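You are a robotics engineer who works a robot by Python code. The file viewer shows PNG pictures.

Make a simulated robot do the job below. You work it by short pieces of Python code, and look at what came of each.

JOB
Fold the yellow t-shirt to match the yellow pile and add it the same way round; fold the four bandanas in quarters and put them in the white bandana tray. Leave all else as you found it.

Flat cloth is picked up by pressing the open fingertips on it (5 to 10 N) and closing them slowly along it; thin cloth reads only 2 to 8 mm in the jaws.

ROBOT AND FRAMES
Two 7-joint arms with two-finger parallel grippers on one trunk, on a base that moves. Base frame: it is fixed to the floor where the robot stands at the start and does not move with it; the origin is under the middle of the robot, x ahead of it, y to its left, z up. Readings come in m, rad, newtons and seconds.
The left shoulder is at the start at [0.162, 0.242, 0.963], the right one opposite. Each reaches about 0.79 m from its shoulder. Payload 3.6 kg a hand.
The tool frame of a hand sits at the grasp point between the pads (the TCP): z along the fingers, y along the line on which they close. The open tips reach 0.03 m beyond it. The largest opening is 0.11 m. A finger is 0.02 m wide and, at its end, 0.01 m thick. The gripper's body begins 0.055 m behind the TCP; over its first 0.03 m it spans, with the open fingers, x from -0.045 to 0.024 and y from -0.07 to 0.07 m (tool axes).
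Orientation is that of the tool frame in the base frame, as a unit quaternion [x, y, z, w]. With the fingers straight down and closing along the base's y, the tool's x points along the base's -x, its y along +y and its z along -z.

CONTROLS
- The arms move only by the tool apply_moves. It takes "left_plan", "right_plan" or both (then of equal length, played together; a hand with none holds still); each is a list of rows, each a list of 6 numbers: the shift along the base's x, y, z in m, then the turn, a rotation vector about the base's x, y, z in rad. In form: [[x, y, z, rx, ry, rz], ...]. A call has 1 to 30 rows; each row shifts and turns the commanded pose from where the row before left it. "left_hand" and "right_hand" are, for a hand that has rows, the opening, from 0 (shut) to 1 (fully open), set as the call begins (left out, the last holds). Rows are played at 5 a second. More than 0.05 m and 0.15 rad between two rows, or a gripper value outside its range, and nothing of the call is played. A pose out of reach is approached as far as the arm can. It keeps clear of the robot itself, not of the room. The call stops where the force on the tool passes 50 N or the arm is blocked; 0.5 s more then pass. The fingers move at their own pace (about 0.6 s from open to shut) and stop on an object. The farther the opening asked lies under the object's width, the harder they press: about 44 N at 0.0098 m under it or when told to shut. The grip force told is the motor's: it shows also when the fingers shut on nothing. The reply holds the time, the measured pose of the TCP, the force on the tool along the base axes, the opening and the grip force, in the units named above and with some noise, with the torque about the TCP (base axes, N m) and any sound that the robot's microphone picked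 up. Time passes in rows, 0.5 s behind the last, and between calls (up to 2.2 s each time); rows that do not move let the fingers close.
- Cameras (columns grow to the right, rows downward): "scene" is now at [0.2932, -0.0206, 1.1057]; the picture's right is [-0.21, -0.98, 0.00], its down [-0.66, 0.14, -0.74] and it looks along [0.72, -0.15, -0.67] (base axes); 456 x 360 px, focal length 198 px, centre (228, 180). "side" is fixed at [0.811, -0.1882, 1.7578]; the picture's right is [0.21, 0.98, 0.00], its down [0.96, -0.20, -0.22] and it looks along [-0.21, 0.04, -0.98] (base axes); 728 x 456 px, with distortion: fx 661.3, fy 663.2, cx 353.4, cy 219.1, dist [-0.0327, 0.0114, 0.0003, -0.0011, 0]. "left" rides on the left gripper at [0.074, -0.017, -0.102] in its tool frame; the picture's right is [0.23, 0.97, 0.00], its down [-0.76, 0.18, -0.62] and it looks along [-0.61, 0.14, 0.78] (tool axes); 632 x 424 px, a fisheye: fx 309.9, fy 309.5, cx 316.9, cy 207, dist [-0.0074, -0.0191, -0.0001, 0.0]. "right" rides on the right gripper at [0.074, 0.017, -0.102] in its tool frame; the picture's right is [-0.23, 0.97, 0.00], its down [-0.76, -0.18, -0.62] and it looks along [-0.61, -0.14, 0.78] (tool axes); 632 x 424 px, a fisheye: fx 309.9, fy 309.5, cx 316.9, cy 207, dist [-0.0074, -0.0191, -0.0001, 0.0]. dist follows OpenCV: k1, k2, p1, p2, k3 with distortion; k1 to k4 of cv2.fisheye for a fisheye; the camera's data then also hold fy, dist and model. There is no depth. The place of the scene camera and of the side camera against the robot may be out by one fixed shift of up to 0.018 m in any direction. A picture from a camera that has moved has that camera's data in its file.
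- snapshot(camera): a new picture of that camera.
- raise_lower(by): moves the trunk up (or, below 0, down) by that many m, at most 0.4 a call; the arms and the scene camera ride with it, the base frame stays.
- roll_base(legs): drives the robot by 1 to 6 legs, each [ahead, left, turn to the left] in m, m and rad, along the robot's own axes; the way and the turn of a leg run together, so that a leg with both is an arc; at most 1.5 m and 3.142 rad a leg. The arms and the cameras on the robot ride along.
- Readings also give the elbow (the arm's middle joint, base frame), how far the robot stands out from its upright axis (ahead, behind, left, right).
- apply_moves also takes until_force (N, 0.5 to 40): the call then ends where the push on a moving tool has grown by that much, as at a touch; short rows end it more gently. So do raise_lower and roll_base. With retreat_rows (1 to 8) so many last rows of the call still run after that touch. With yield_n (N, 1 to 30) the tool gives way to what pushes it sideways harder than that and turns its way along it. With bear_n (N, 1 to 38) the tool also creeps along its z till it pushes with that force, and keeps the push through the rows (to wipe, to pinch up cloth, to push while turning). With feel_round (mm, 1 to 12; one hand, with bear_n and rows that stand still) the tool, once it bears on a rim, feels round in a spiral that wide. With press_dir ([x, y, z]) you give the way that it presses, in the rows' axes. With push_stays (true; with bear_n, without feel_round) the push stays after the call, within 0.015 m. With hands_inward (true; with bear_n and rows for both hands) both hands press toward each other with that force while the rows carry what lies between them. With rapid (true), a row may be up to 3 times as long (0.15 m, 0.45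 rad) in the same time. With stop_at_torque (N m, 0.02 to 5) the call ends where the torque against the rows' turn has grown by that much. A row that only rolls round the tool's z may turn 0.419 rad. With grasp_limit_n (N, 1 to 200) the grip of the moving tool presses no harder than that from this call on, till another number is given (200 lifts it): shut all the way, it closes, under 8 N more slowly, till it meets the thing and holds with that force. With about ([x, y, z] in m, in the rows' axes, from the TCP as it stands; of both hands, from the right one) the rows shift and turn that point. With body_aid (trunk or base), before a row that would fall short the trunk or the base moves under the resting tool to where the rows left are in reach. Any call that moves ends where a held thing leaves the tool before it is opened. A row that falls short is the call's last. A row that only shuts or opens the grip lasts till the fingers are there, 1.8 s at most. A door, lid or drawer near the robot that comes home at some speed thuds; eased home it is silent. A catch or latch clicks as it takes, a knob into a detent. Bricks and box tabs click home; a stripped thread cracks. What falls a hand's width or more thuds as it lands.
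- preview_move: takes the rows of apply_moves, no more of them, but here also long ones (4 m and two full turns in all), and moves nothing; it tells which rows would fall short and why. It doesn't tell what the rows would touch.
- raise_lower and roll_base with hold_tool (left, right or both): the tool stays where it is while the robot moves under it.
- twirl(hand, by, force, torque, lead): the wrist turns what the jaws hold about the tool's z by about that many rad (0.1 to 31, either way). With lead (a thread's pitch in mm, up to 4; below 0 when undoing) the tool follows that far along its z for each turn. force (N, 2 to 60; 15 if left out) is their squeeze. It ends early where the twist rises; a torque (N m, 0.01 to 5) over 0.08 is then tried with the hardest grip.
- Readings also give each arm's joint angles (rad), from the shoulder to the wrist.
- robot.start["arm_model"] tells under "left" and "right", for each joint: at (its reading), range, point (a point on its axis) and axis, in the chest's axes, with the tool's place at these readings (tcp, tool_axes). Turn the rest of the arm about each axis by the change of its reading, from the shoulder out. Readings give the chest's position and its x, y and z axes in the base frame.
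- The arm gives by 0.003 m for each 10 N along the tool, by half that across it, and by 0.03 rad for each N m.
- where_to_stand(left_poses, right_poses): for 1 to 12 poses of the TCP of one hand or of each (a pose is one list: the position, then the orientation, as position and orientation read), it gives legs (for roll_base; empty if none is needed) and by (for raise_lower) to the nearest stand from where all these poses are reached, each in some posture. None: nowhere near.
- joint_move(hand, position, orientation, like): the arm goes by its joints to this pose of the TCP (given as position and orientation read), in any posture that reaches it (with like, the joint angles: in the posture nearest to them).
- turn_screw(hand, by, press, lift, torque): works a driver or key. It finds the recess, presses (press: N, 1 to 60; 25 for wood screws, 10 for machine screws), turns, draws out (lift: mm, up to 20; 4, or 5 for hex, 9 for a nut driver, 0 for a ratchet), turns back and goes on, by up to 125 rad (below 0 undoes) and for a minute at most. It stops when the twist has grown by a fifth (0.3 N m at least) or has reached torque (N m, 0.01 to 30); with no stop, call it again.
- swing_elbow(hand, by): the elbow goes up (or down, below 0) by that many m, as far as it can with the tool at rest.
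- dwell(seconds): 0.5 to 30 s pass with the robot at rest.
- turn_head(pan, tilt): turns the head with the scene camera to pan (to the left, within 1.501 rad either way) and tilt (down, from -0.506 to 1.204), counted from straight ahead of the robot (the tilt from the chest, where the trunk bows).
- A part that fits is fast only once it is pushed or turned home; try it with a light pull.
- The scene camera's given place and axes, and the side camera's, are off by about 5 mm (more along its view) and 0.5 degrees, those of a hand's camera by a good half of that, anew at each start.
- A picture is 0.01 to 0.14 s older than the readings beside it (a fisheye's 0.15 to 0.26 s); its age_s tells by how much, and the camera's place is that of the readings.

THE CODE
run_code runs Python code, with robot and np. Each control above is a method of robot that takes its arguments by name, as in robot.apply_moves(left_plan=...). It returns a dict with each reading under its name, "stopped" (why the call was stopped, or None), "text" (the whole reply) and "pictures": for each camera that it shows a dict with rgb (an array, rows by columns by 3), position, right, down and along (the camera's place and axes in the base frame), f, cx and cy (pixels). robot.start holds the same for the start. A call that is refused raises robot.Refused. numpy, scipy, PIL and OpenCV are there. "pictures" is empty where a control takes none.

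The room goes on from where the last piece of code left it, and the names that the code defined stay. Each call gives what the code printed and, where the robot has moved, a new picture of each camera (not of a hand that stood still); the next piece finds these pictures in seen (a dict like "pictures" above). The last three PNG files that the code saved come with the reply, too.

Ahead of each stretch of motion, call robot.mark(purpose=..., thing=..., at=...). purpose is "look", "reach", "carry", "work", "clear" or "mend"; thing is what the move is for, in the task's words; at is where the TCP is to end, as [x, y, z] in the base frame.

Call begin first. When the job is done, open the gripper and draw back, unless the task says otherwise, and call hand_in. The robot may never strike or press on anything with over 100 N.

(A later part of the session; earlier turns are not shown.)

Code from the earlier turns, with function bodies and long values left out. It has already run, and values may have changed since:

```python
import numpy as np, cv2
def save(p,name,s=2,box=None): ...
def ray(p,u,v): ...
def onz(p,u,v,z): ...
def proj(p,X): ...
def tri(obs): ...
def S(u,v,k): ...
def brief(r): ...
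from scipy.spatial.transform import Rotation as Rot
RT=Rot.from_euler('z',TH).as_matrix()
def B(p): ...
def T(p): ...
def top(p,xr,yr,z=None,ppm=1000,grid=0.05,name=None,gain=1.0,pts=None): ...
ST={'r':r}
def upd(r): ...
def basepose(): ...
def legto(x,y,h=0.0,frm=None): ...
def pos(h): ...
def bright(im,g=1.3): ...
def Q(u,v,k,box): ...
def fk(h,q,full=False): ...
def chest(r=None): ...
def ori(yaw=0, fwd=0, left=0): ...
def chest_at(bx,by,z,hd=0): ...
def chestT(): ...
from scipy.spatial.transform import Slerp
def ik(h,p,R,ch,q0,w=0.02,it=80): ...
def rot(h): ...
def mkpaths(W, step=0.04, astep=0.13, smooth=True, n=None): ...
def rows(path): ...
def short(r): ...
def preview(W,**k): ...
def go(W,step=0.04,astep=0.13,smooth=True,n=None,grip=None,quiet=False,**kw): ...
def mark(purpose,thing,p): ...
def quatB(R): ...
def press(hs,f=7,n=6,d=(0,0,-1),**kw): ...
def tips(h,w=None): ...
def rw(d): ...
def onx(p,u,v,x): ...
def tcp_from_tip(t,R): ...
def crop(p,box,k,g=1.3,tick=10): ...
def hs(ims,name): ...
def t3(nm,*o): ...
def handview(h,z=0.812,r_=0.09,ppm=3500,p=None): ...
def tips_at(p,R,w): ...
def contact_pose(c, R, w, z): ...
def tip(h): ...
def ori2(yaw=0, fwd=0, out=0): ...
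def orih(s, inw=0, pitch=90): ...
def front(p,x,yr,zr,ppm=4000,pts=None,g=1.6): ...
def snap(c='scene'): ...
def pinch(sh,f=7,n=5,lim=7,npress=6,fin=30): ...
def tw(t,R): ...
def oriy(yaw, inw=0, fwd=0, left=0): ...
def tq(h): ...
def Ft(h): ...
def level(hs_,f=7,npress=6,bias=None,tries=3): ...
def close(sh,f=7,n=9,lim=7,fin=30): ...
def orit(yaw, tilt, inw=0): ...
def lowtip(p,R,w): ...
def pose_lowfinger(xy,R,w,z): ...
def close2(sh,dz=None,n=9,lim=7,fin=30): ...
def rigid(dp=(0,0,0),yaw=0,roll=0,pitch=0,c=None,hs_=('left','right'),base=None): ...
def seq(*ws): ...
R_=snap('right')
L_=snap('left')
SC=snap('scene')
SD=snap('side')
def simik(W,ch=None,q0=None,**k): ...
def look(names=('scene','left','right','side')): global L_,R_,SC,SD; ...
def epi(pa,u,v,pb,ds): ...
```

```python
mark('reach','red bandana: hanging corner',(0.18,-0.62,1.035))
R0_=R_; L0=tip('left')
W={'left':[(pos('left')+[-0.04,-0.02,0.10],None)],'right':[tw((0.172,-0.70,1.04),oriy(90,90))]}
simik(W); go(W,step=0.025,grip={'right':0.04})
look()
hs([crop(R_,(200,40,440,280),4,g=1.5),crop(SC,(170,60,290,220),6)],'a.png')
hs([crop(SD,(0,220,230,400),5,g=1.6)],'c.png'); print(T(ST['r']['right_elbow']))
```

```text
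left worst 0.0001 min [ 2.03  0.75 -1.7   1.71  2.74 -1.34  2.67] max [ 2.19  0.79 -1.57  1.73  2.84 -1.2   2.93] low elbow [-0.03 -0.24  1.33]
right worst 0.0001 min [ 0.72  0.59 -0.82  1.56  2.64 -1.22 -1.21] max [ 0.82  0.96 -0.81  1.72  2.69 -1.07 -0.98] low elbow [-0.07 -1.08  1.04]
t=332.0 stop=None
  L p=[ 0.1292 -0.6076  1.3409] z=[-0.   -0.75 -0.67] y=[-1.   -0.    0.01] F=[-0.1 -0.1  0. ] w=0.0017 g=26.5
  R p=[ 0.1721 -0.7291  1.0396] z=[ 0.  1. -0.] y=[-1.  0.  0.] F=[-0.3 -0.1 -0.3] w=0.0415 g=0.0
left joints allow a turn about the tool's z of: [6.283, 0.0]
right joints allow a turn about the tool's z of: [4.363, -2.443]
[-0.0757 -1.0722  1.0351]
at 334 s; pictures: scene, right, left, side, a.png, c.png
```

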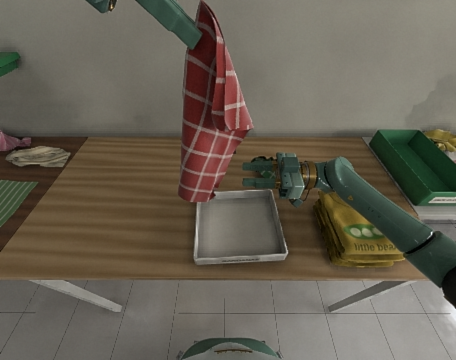

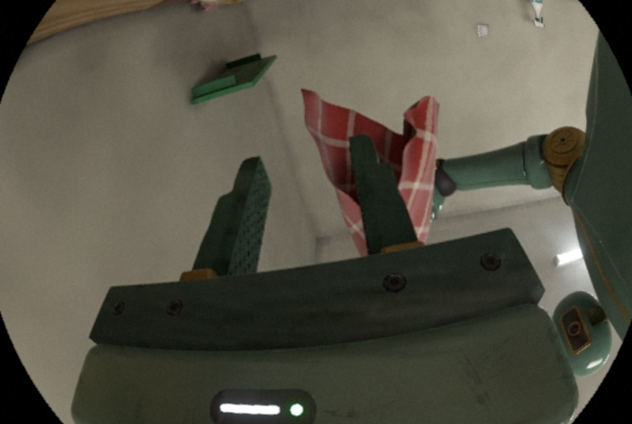

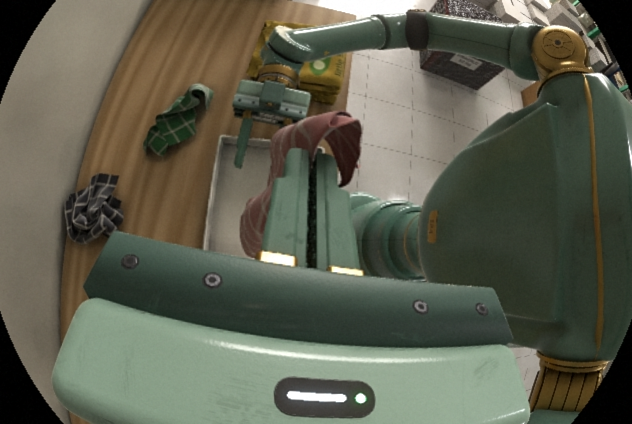

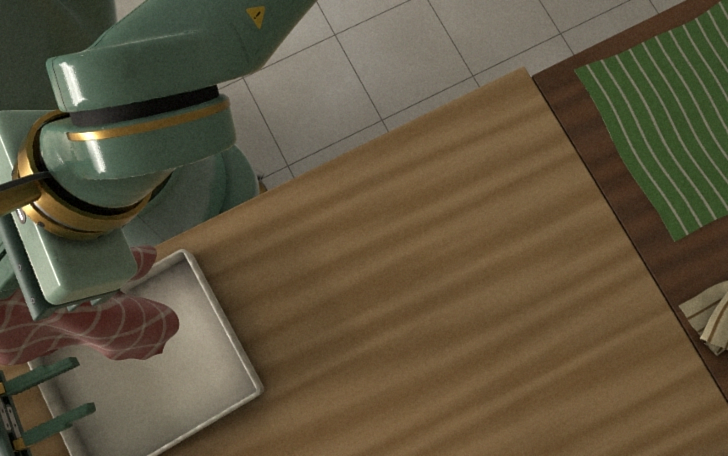

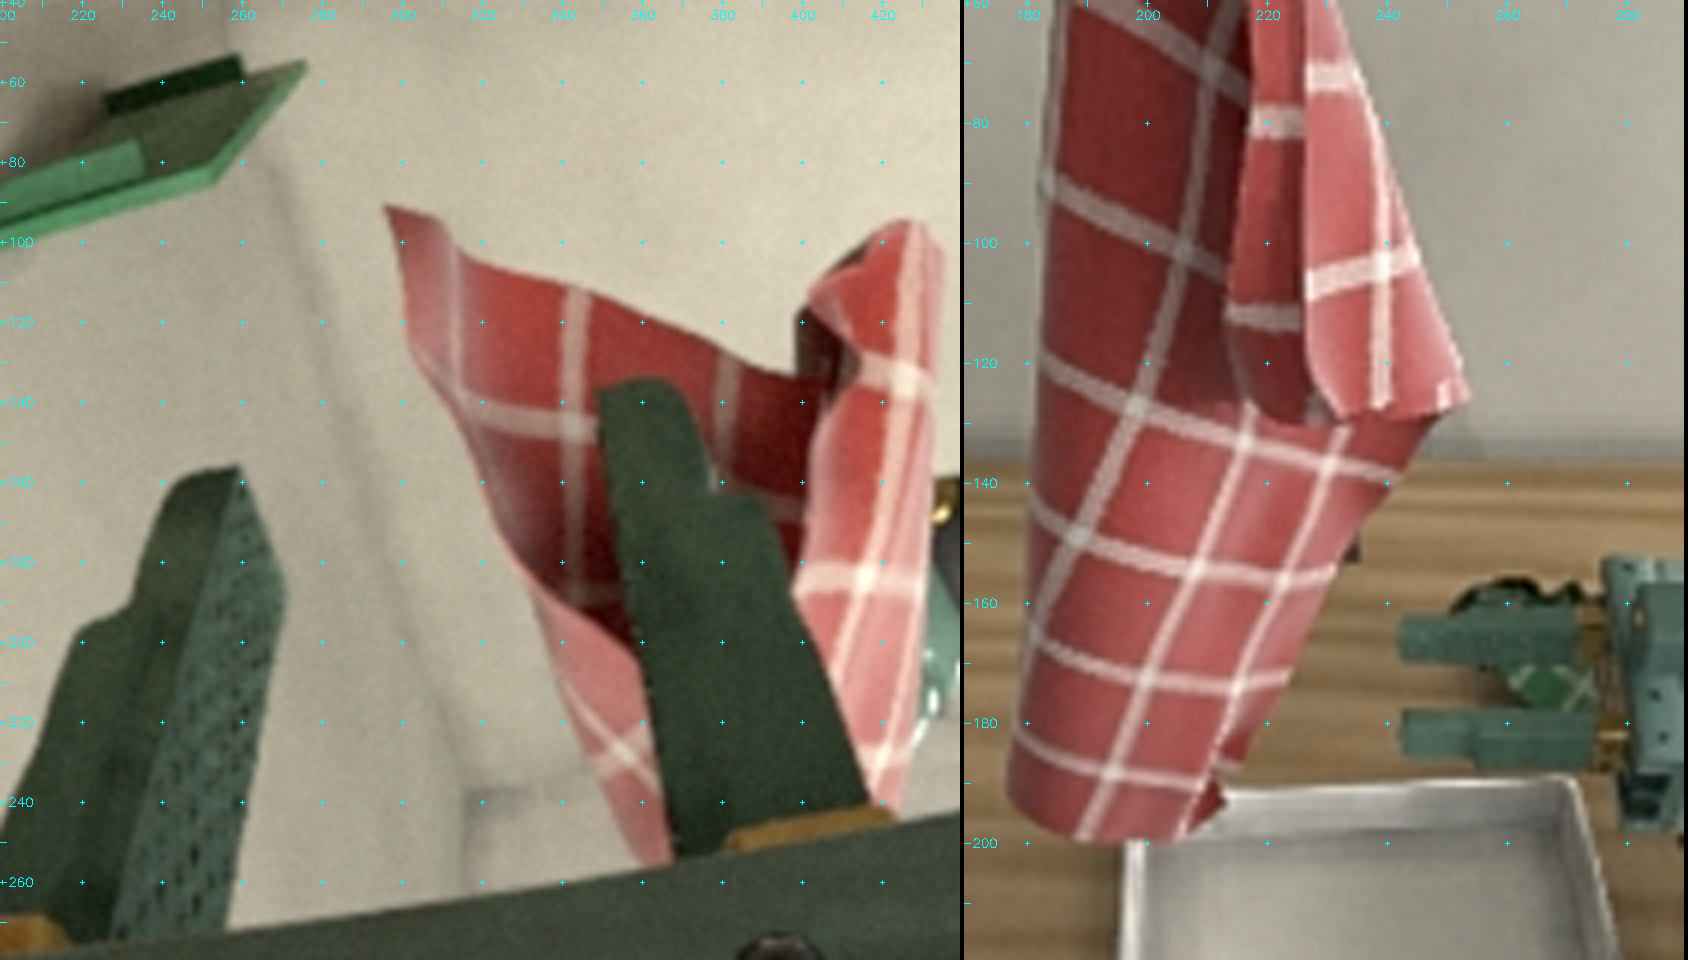

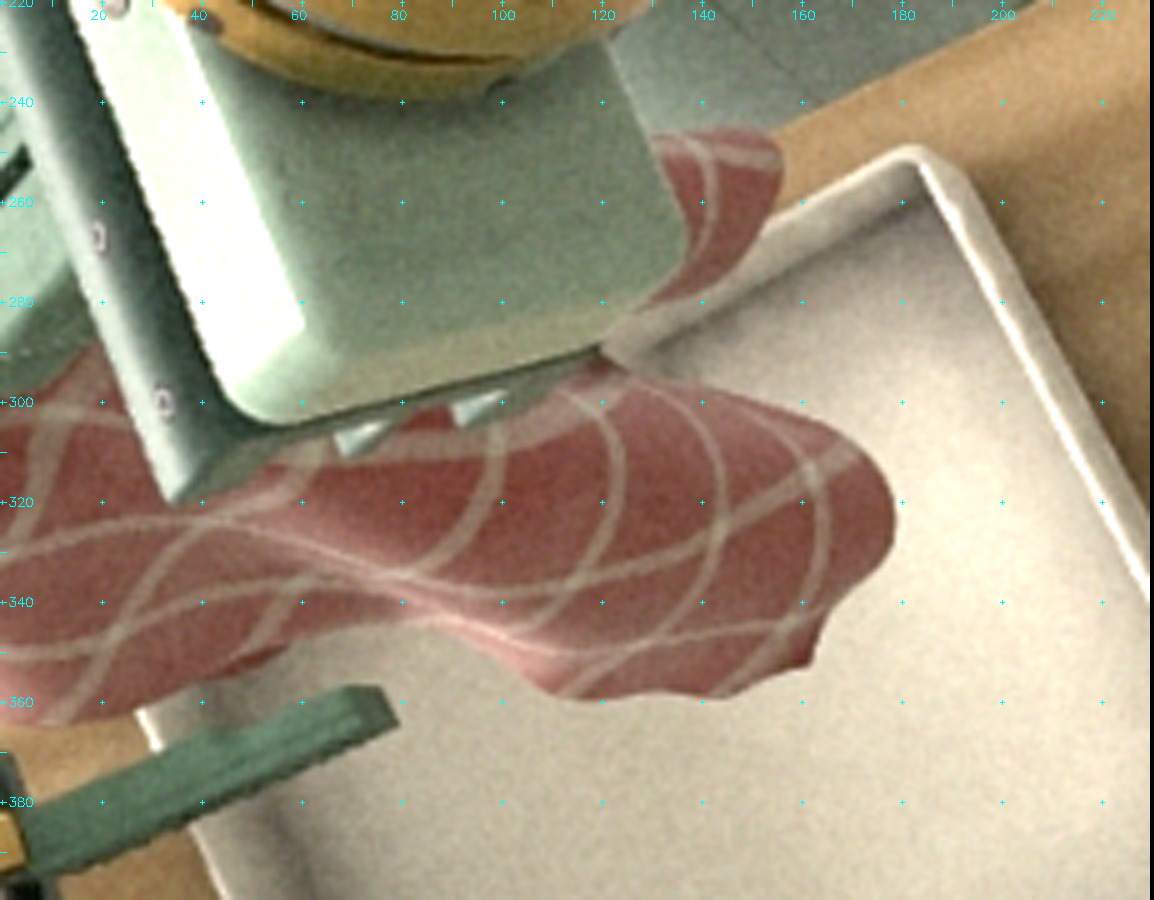

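```python
print(proj(SD,B(tips('right'))).round(0).tolist())
def shifted(p,d):
    q=dict(p); q['position']=np.array(p['position'])+RT@np.array(d); return q
Rp=shifted(R0_,tip('left')-L0)
t3('D1 RR',(R_,296,91),(Rp,252,10))
t3('D1 RS',(R_,296,91),(SD,162,352))
t3('edge stripe',(R_,303,130),(SD,143,359))
t3('edge stripe2',(R_,330,185),(SD,112,359))
t3('bottom stripe1',(R_,312,98),(SD,164,341))
t3('cross',(R_,314,139),(SD,130,348))
t3('cross2',(R_,343,146),(SD,144,325))
t3('bottom stripe2',(R_,344,112),(SD,171,309))
```

```text
[[67.0, 355.0], [75.0, 356.0], [64.0, 347.0], [72.0, 347.0], [82.0, 392.0], [89.0, 391.0], [86.0, 401.0], [93.0, 400.0]]
D1 RR [ 0.1785 -0.6144  1.0265] [0.0027, 0.0027]
D1 RS [ 0.1857 -0.6132  1.0269] [0.0044, 0.0044]
edge stripe [ 0.1868 -0.6276  1.0527] [0.0047, 0.0047]
edge stripe2 [ 0.1773 -0.6452  1.0916] [0.006, 0.006]
bottom stripe1 [ 0.1771 -0.6043  1.0375] [0.0049, 0.0049]
cross [ 0.1757 -0.634   1.0589] [0.0003, 0.0003]
cross2 [ 0.1613 -0.6061  1.0824] [0.0041, 0.0041]
bottom stripe2 [ 0.1551 -0.579   1.0638] [0.0042, 0.0042]
at 334 s; pictures: none, as the robot has not moved
```

```python
Rc=oriy(104,107); print(Rc[:,2])
tg=np.array([0.174,-0.605,1.040])
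W={'right':[tw(tg-0.045*Rc[:,2]+[0,0,0.004],Rc),tw(tg,Rc)]}
simik(W); go(W,step=0.02)
look()
hs([crop(R_,(200,60,440,280),4,g=1.5)],'a.png')
hs([crop(SD,(60,280,230,420),5,g=1.6)],'c.png'); print(T(ST['r']['right_elbow']))
```

```text
[-0.2314  0.9279  0.2924]
right worst 0.0003 min [ 0.68  0.06 -0.76  0.93  2.58 -1.77 -1.24] max [ 0.75  0.56 -0.56  1.57  2.84 -1.1  -1.15] low elbow [-0.04 -0.92  1.02]
t=335.6 stop=None
  L p=[ 0.1291 -0.6071  1.3409] z=[-0.   -0.75 -0.67] y=[-1.   -0.    0.01] F=[-0.  -0.1 -0.1] w=0.0017 g=26.9
  R p=[ 0.18   -0.6327  1.032 ] z=[-0.23  0.93  0.29] y=[-0.97 -0.25  0.  ] F=[-0.5  0.1 -0.5] w=0.0415 g=0.0
right joints allow a turn about the tool's z of: [4.189, -2.094]
[-0.0454 -0.9064  1.0102]
at 337 s; pictures: scene, right, side, a.png, c.png
```

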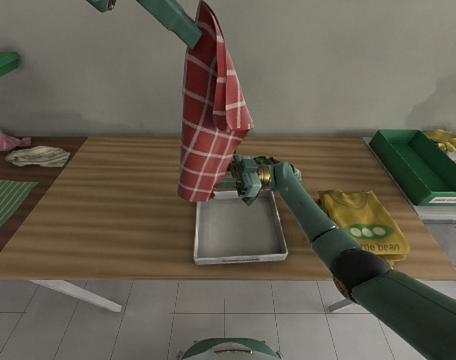

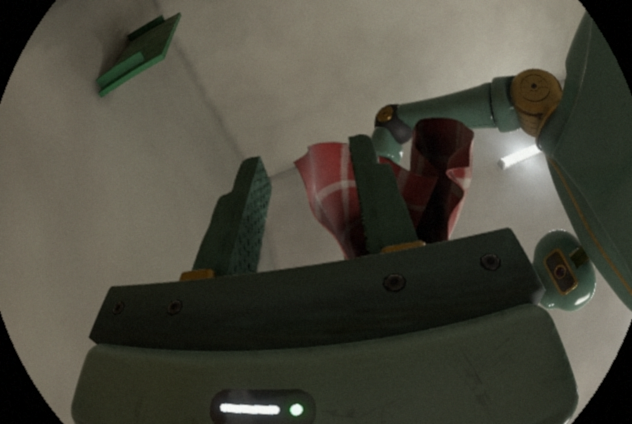

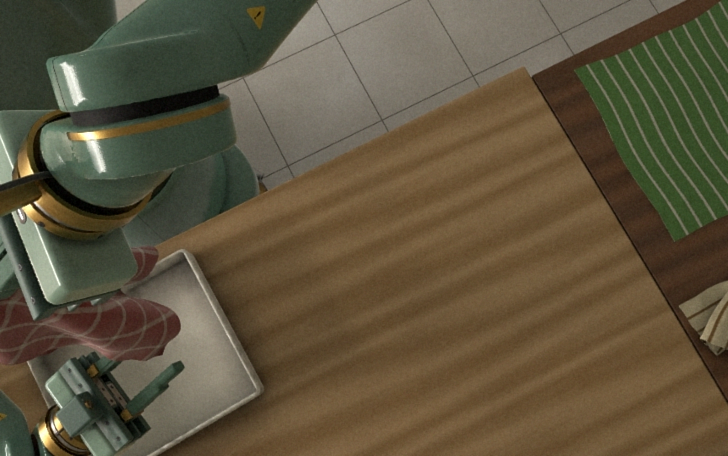

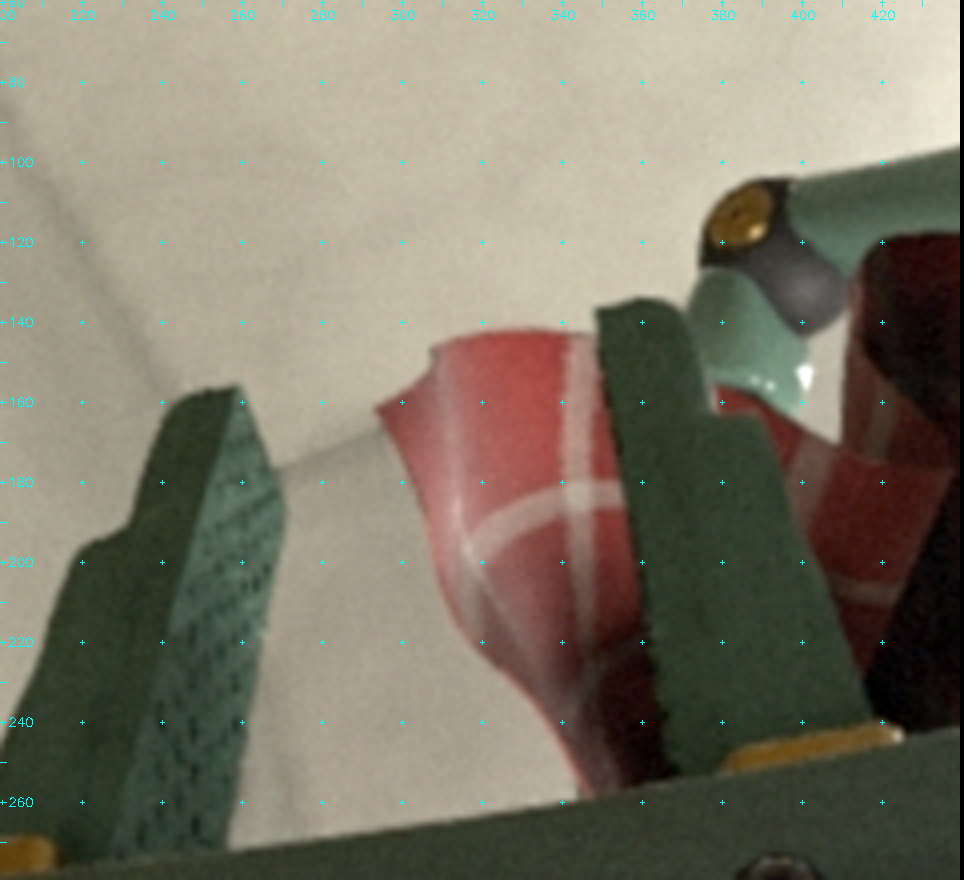

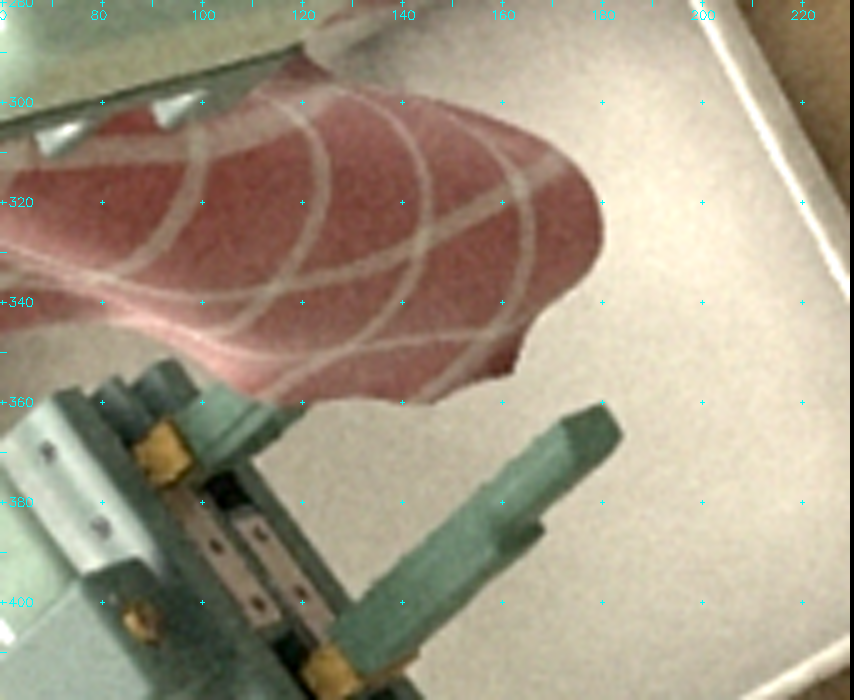

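```python
d=0.006*Rc[:,2]+np.array([0,0,0.002])
r=upd(robot.apply_moves(right_plan=[rw(d)]+[[0]*6]*3,right_hand=0,grasp_limit_n=30)); short(r)
look()
hs([crop(R_,(200,60,440,280),4,g=1.5),crop(SD,(60,280,230,420),5,g=1.6)],'a.png')
```

```text
t=338.2 stop=None
  L p=[ 0.1293 -0.6072  1.3408] z=[-0.   -0.75 -0.67] y=[-1.   -0.    0.01] F=[-0.2  0.1  0.2] w=0.0017 g=26.4
  R p=[ 0.1794 -0.6271  1.0349] z=[-0.23  0.93  0.29] y=[-0.97 -0.25  0.  ] F=[-0.5  0.1 -0.8] w=0.0023 g=0.5
right joints allow a turn about the tool's z of: [4.189, -2.094]
at 339 s; pictures: scene, right, side, a.png
```

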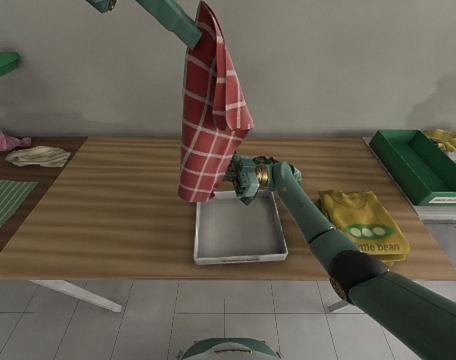

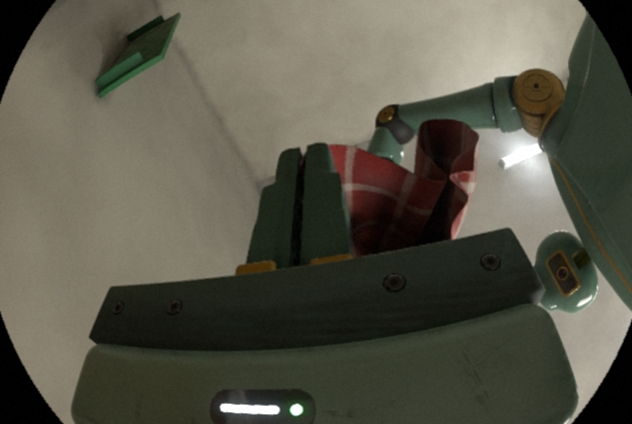

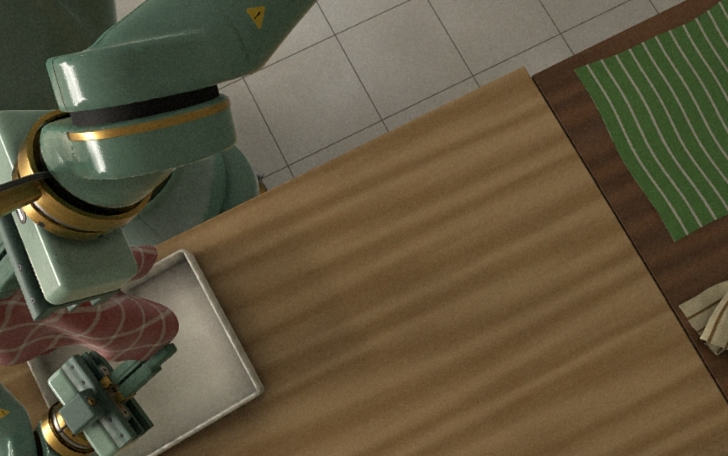

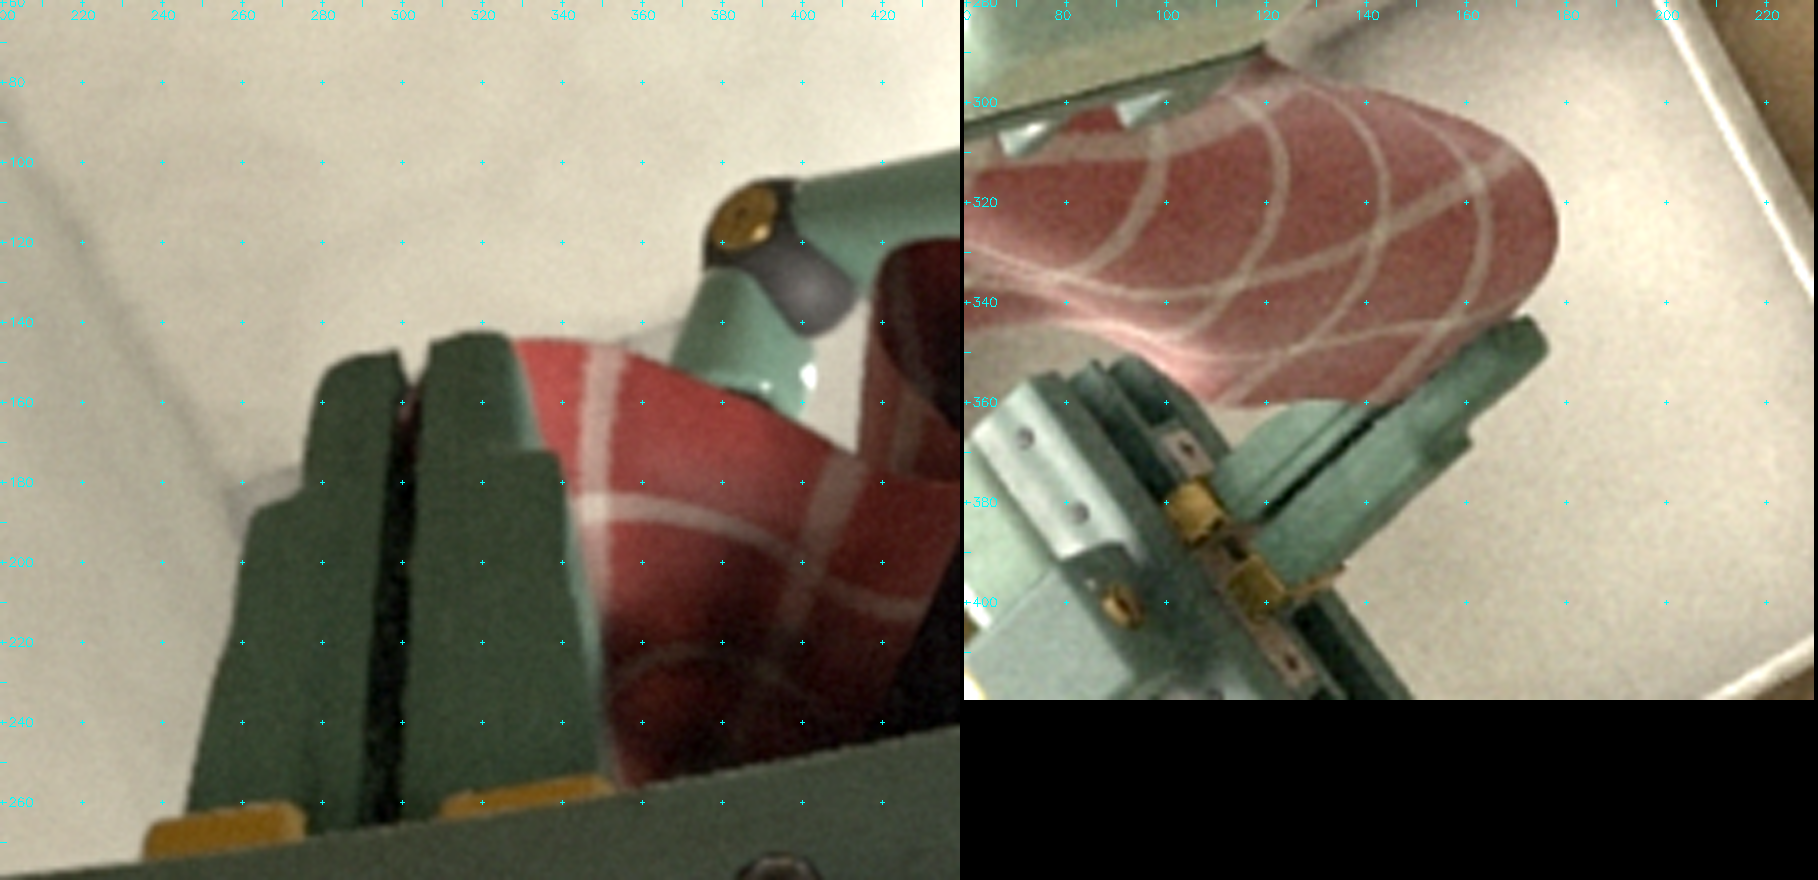

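```python
W1={'right':[tw((0.19,-0.66,1.09),oriy(108,80)),tw((0.22,-0.71,1.17),oriy(120,45))],
    'left':[tw((0.13,-0.58,1.25),oriy(80,-50)),tw((0.13,-0.54,1.16),oriy(75,-50))]}
simik(W1); preview(W1)
ch=chestT()
q=np.array(ST['r']['right_joint angles'])
for t,R in [((0.19,-0.66,1.09),oriy(108,80)),((0.22,-0.71,1.17),oriy(120,45)),((0.23,-0.70,1.22),oriy(135,15)),((0.24,-0.68,1.27),oriy(155,-20)),((0.25,-0.67,1.32),oriy(170,-50))]:
    q,e,el=ik('right',tcp_from_tip(t,R),R,ch,q); print(q.round(2),round(e,4),el.round(2))
q=np.array(ST['r']['left_joint angles'])
Rl0=oriy(75,-50); Rl1=oriy(-70,90)
for k in np.linspace(0,1,6):
    Rr_=Slerp([0,1],Rot.from_matrix([oriy(90,-50),oriy(90,-90)]))([k]).as_matrix()[0]
    R=Rot.from_euler('z',np.radians(20*k)).as_matrix()@Rr_@Rot.from_rotvec([0,0,np.pi*k]).as_matrix()
    t=np.array([0.13,-0.54,1.16])*(1-k)+k*np.array([0.14,-0.52,1.06])
    q,e,el=ik('left',tcp_from_tip(t,R),R,ch,q); print(q.round(2),round(e,4),el.round(2))
print(R.round(2),Rl1.round(2))
```

```text
right worst 0.0001 min [ 0.69 -0.03 -0.88  0.99  2.5  -2.3  -1.06] max [ 1.5   0.29 -0.41  1.26  2.7  -1.74 -0.37] low elbow [-0.05 -0.9   1.01]
left worst 0.0001 min [ 1.67  0.75 -1.6   1.72  2.81 -1.53  2.49] max [ 2.2   0.97 -1.4   1.76  2.84 -1.33  2.93] low elbow [-0.05 -0.2   1.26]
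rows 9 every row is in reach
[ 0.92  0.23 -0.56  1.26  2.5  -1.79 -0.68] 0.0001 [-0.   -0.98  1.06]
[ 1.5   0.25 -0.89  1.01  2.7  -2.29 -0.37] 0.0001 [ 0.06 -0.97  1.22]
[ 1.83  0.03 -1.13  0.8   2.77 -2.65 -0.36] 0.0001 [ 0.06 -0.9   1.32]
[ 1.92 -0.06 -1.14  1.06  2.44 -2.79 -0.46] 0.0002 [ 0.05 -0.87  1.34]
[ 1.8  -0.03 -1.02  1.49  1.94 -2.84 -0.63] 0.0001 [ 0.06 -0.88  1.31]
[ 1.91  1.08 -1.72  1.94  2.68 -1.15  2.53] 0.0001 [-0.08 -0.18  1.29]
[ 1.67  1.17 -1.56  1.98  2.64 -1.02  1.79] 0.0 [-0.1  -0.16  1.25]
[ 1.41  1.23 -1.41  2.01  2.66 -0.87  0.98] 0.0003 [-0.12 -0.15  1.22]
[ 1.1   1.25 -1.22  2.01  2.76 -0.75  0.11] 0.0 [-0.14 -0.15  1.19]
[ 0.69  1.2  -0.89  1.99  2.84 -0.7  -0.74] 0.0001 [-0.16 -0.16  1.15]
[ 0.33  1.05 -0.56  1.94  2.84 -0.74 -1.48] 0.0 [-0.19 -0.18  1.09]
[[-0.    0.94  0.34]
 [ 0.    0.34 -0.94]
 [-1.   -0.   -0.  ]] [[-0.    0.94  0.34]
 [ 0.    0.34 -0.94]
 [-1.    0.   -0.  ]]
at 339 s; pictures: scene, side
```

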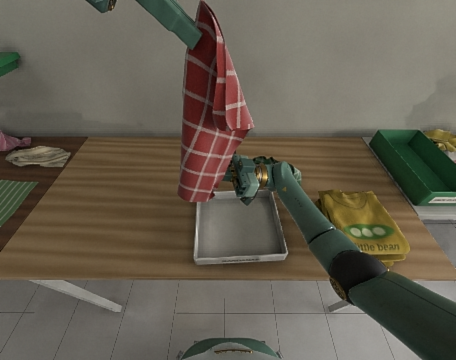

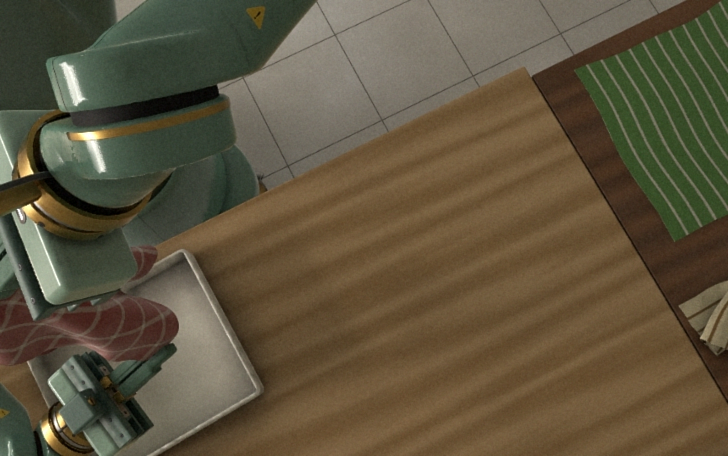

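```python
mark('work','red bandana: hang from a corner',(0.24,-0.68,1.35))
go(W1,step=0.035)
look()
hs([bright(L_['rgb'],1.3),bright(R_['rgb'],1.3)],'a.png')
```

```text
t=341.4 stop=None
  L p=[ 0.1359 -0.5181  1.1799] z=[-0.2  -0.74 -0.65] y=[-0.97  0.26 -0.  ] F=[-0.3 -0.3  0.5] w=0.0017 g=26.4
  R p=[ 0.2304 -0.7293  1.1913] z=[-0.35  0.61 -0.71] y=[-0.87 -0.5  -0.  ] F=[-0.6  0.3 -0.4] w=0.0017 g=26.6
left joints allow a turn about the tool's z of: [6.283, -0.524]
right joints allow a turn about the tool's z of: [3.491, -2.967]
at 343 s; pictures: scene, right, left, side, a.png
```

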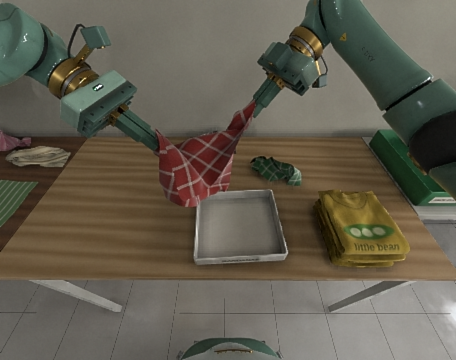

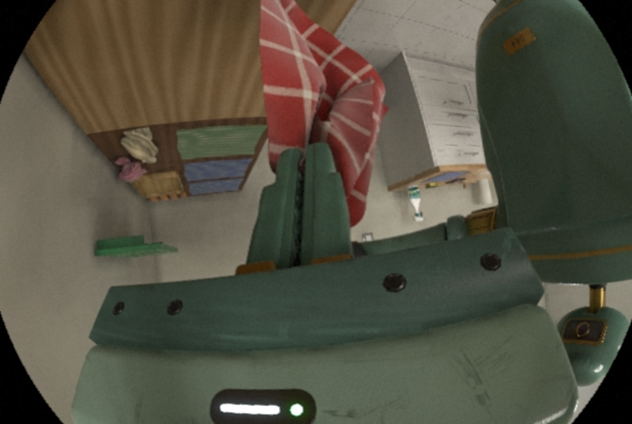

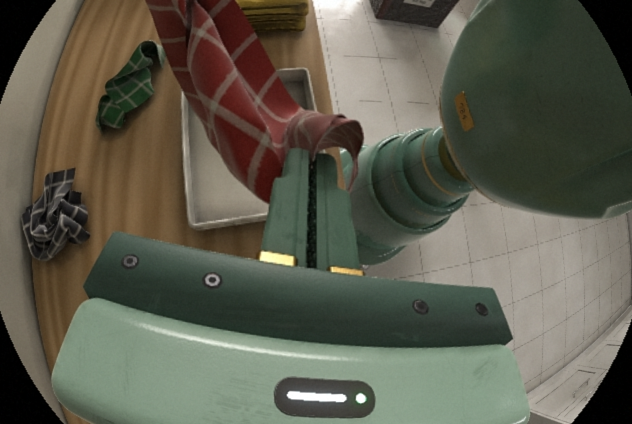

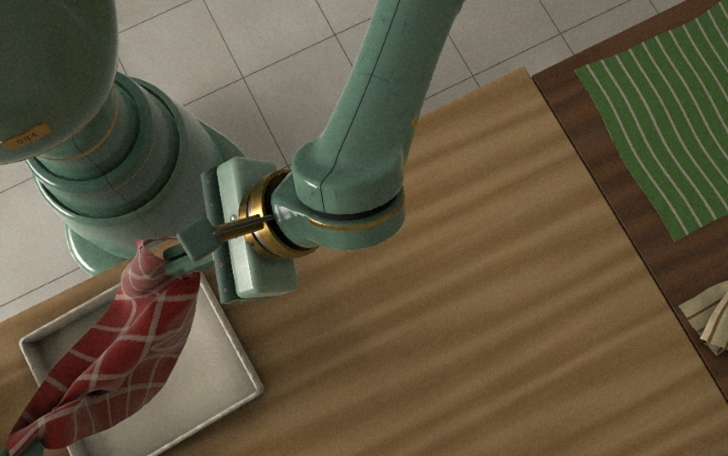

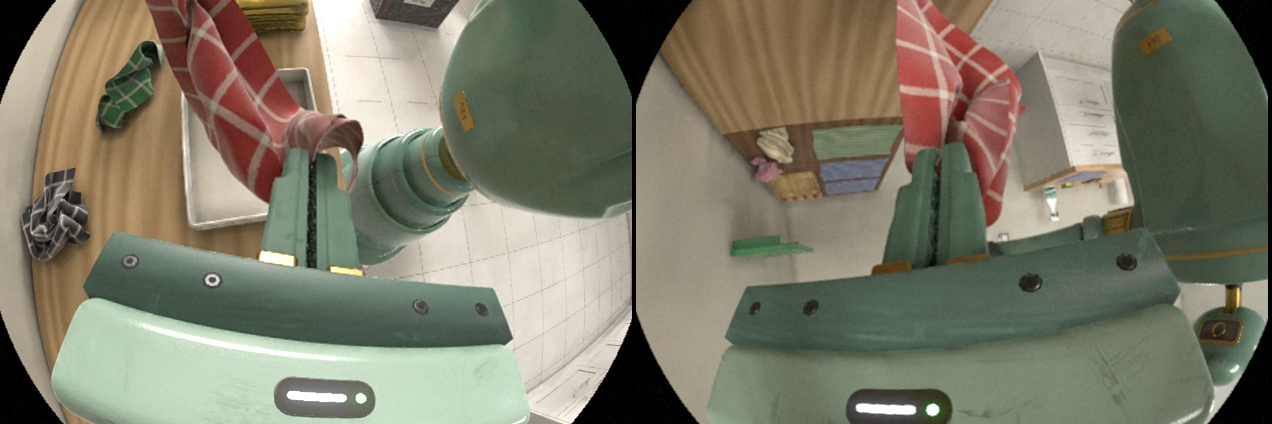

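```python
Ra=rot('left'); Rb=oriy(-70,90)
def rollpath(Ra,Rb,ks,sgn=1):
    # swing z from Ra to Rb by the short way, with the roll about z taken in the given sense
    ax=np.cross(Ra[:,2],Rb[:,2]); an=np.arctan2(np.linalg.norm(ax),Ra[:,2]@Rb[:,2]); ax=ax/max(np.linalg.norm(ax),1e-9)
    S=Rot.from_rotvec(ax*an).as_matrix(); D=(S@Ra).T@Rb; th=np.arctan2(D[1,0],D[0,0])
    if sgn>0 and th<0: th+=2*np.pi
    if sgn<0 and th>0: th-=2*np.pi
    return [Rot.from_rotvec(ax*an*k).as_matrix()@Ra@Rot.from_rotvec([0,0,th*k]).as_matrix() for k in ks]
Rs=rollpath(Ra,Rb,[0.02,0.33,0.66,1])
W={'left':[tw((0.13,-0.53,1.16),Rs[0]),tw((0.13,-0.50,1.11),Rs[1]),tw((0.135,-0.50,1.04),Rs[2]),tw((0.14,-0.52,0.98),Rs[3])],
   'right':[tw((0.221,-0.708,1.18),oriy(121,42)),tw((0.23,-0.70,1.20),oriy(135,15)),tw((0.235,-0.69,1.22),oriy(155,-15)),tw((0.24,-0.68,1.235),oriy(170,-42))]}
simik(W,astep=0.145); go(W,astep=0.145,grip={'left':0.04},quiet=True)
r=upd(robot.raise_lower(by=0.09)); short(r); print(chestT()[0])
look()
hs([bright(L_['rgb'],1.3),bright(R_['rgb'],1.3)],'a.png')
hs([crop(SC,(170,30,290,240),5)],'c.png')
```

```text
left worst 0.0003 min [ 0.22  0.86 -1.47  1.73  2.7  -1.51 -1.54] max [ 1.71  1.23 -0.5   1.9   2.83 -0.83  2.46] low elbow [-0.2  -0.21  1.04]
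right worst 0.0001 min [ 1.5   0.01 -1.14  0.86  2.01 -2.84 -0.53] max [ 1.81  0.25 -0.88  1.61  2.73 -2.29 -0.35] low elbow [ 0.06 -0.98  1.22]
t=349.5 stop=None
  L p=[ 0.1302 -0.4913  1.0683] z=[ 0.34 -0.94  0.  ] y=[0.94 0.34 0.  ] F=[-0.5  0.4  0.6] w=0.0397 g=0.1
  R p=[ 0.2203 -0.6763  1.3461] z=[ 0.66 -0.12 -0.74] y=[-0.17 -0.99  0.  ] F=[-0.3 -0.  -0.3] w=0.0017 g=26.4
[-0.2838 -0.6812  1.3428]
at 352 s; pictures: scene, right, left, side, a.png, c.png
```

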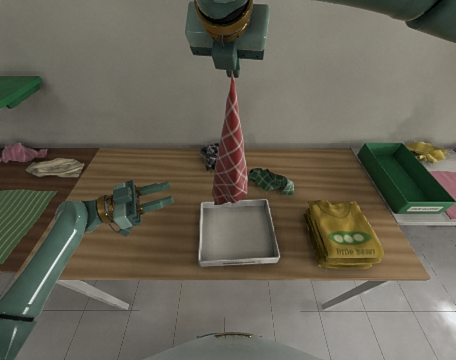

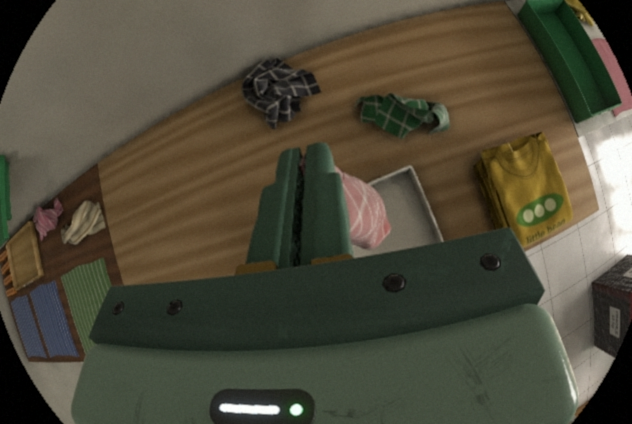

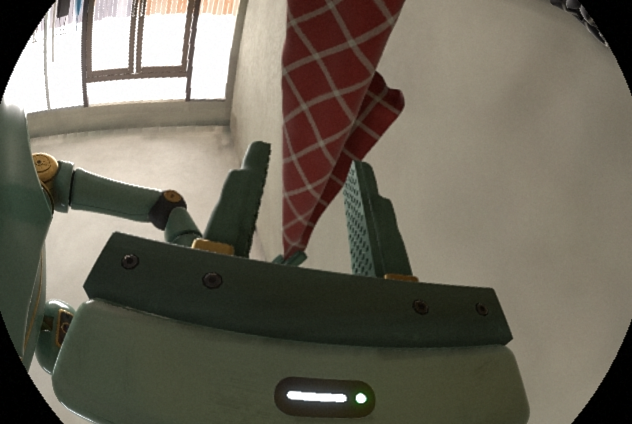

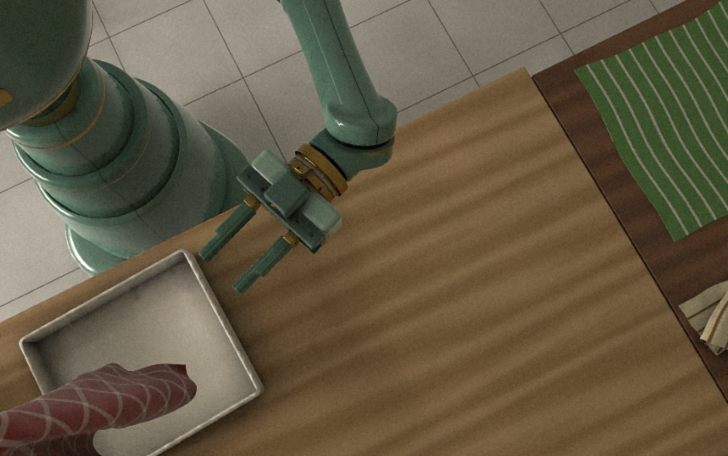

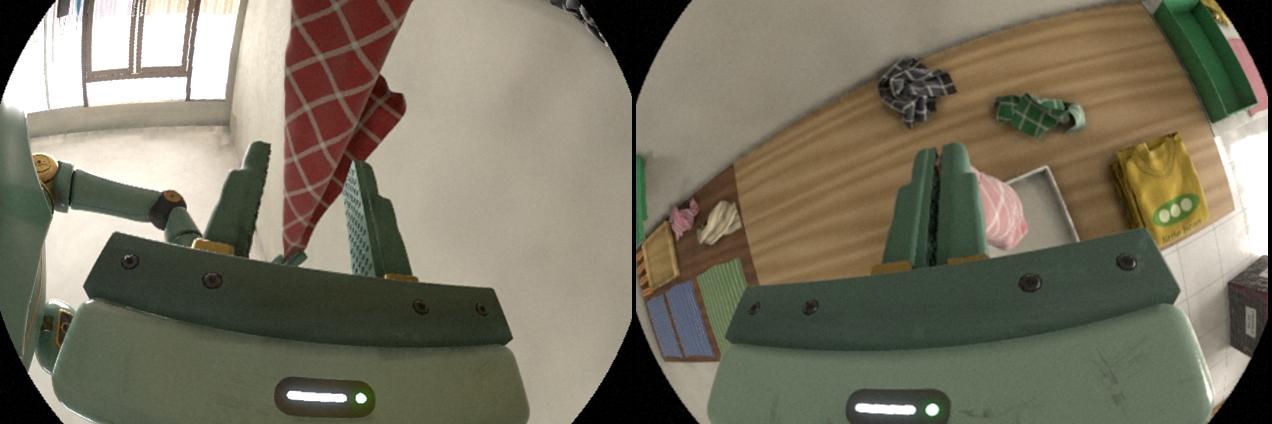

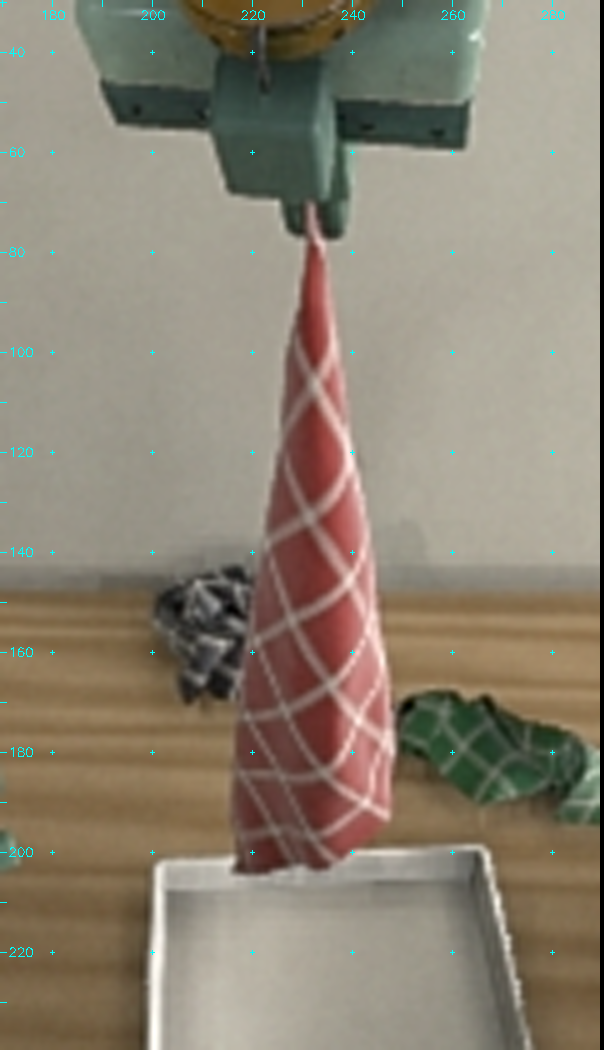

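```python
hs([crop(L_,(260,0,440,280),4,g=1.7),crop(R_,(290,130,420,280),6,g=1.2)],'a.png')
hs([crop(SD,(0,340,220,456),6,g=1.8)],'c.png')
print(epi(L_,403,93,SD,np.arange(0.3,0.47,0.02)))
print(epi(L_,377,72,SD,np.arange(0.3,0.47,0.02)))
```

```text
[[  0.269  -0.627   1.057 172.    428.   ]
 [  0.282  -0.643   1.062 162.    447.   ]
 [  0.294  -0.658   1.066 152.    467.   ]
 [  0.306  -0.673   1.07  142.    486.   ]
 [  0.319  -0.688   1.075 131.    506.   ]
 [  0.331  -0.703   1.079 120.    527.   ]
 [  0.344  -0.718   1.083 109.    548.   ]
 [  0.356  -0.733   1.087  98.    570.   ]
 [  0.368  -0.748   1.092  86.    592.   ]]
[[  0.247  -0.647   1.047 149.    416.   ]
 [  0.258  -0.663   1.05  138.    434.   ]
 [  0.269  -0.679   1.054 126.    451.   ]
 [  0.28   -0.696   1.057 114.    470.   ]
 [  0.29   -0.712   1.061 102.    488.   ]
 [  0.301  -0.729   1.065  90.    507.   ]
 [  0.312  -0.745   1.068  77.    527.   ]
 [  0.323  -0.761   1.072  64.    546.   ]
 [  0.334  -0.778   1.075  51.    566.   ]]
at 352 s; pictures: a.png, c.png
```

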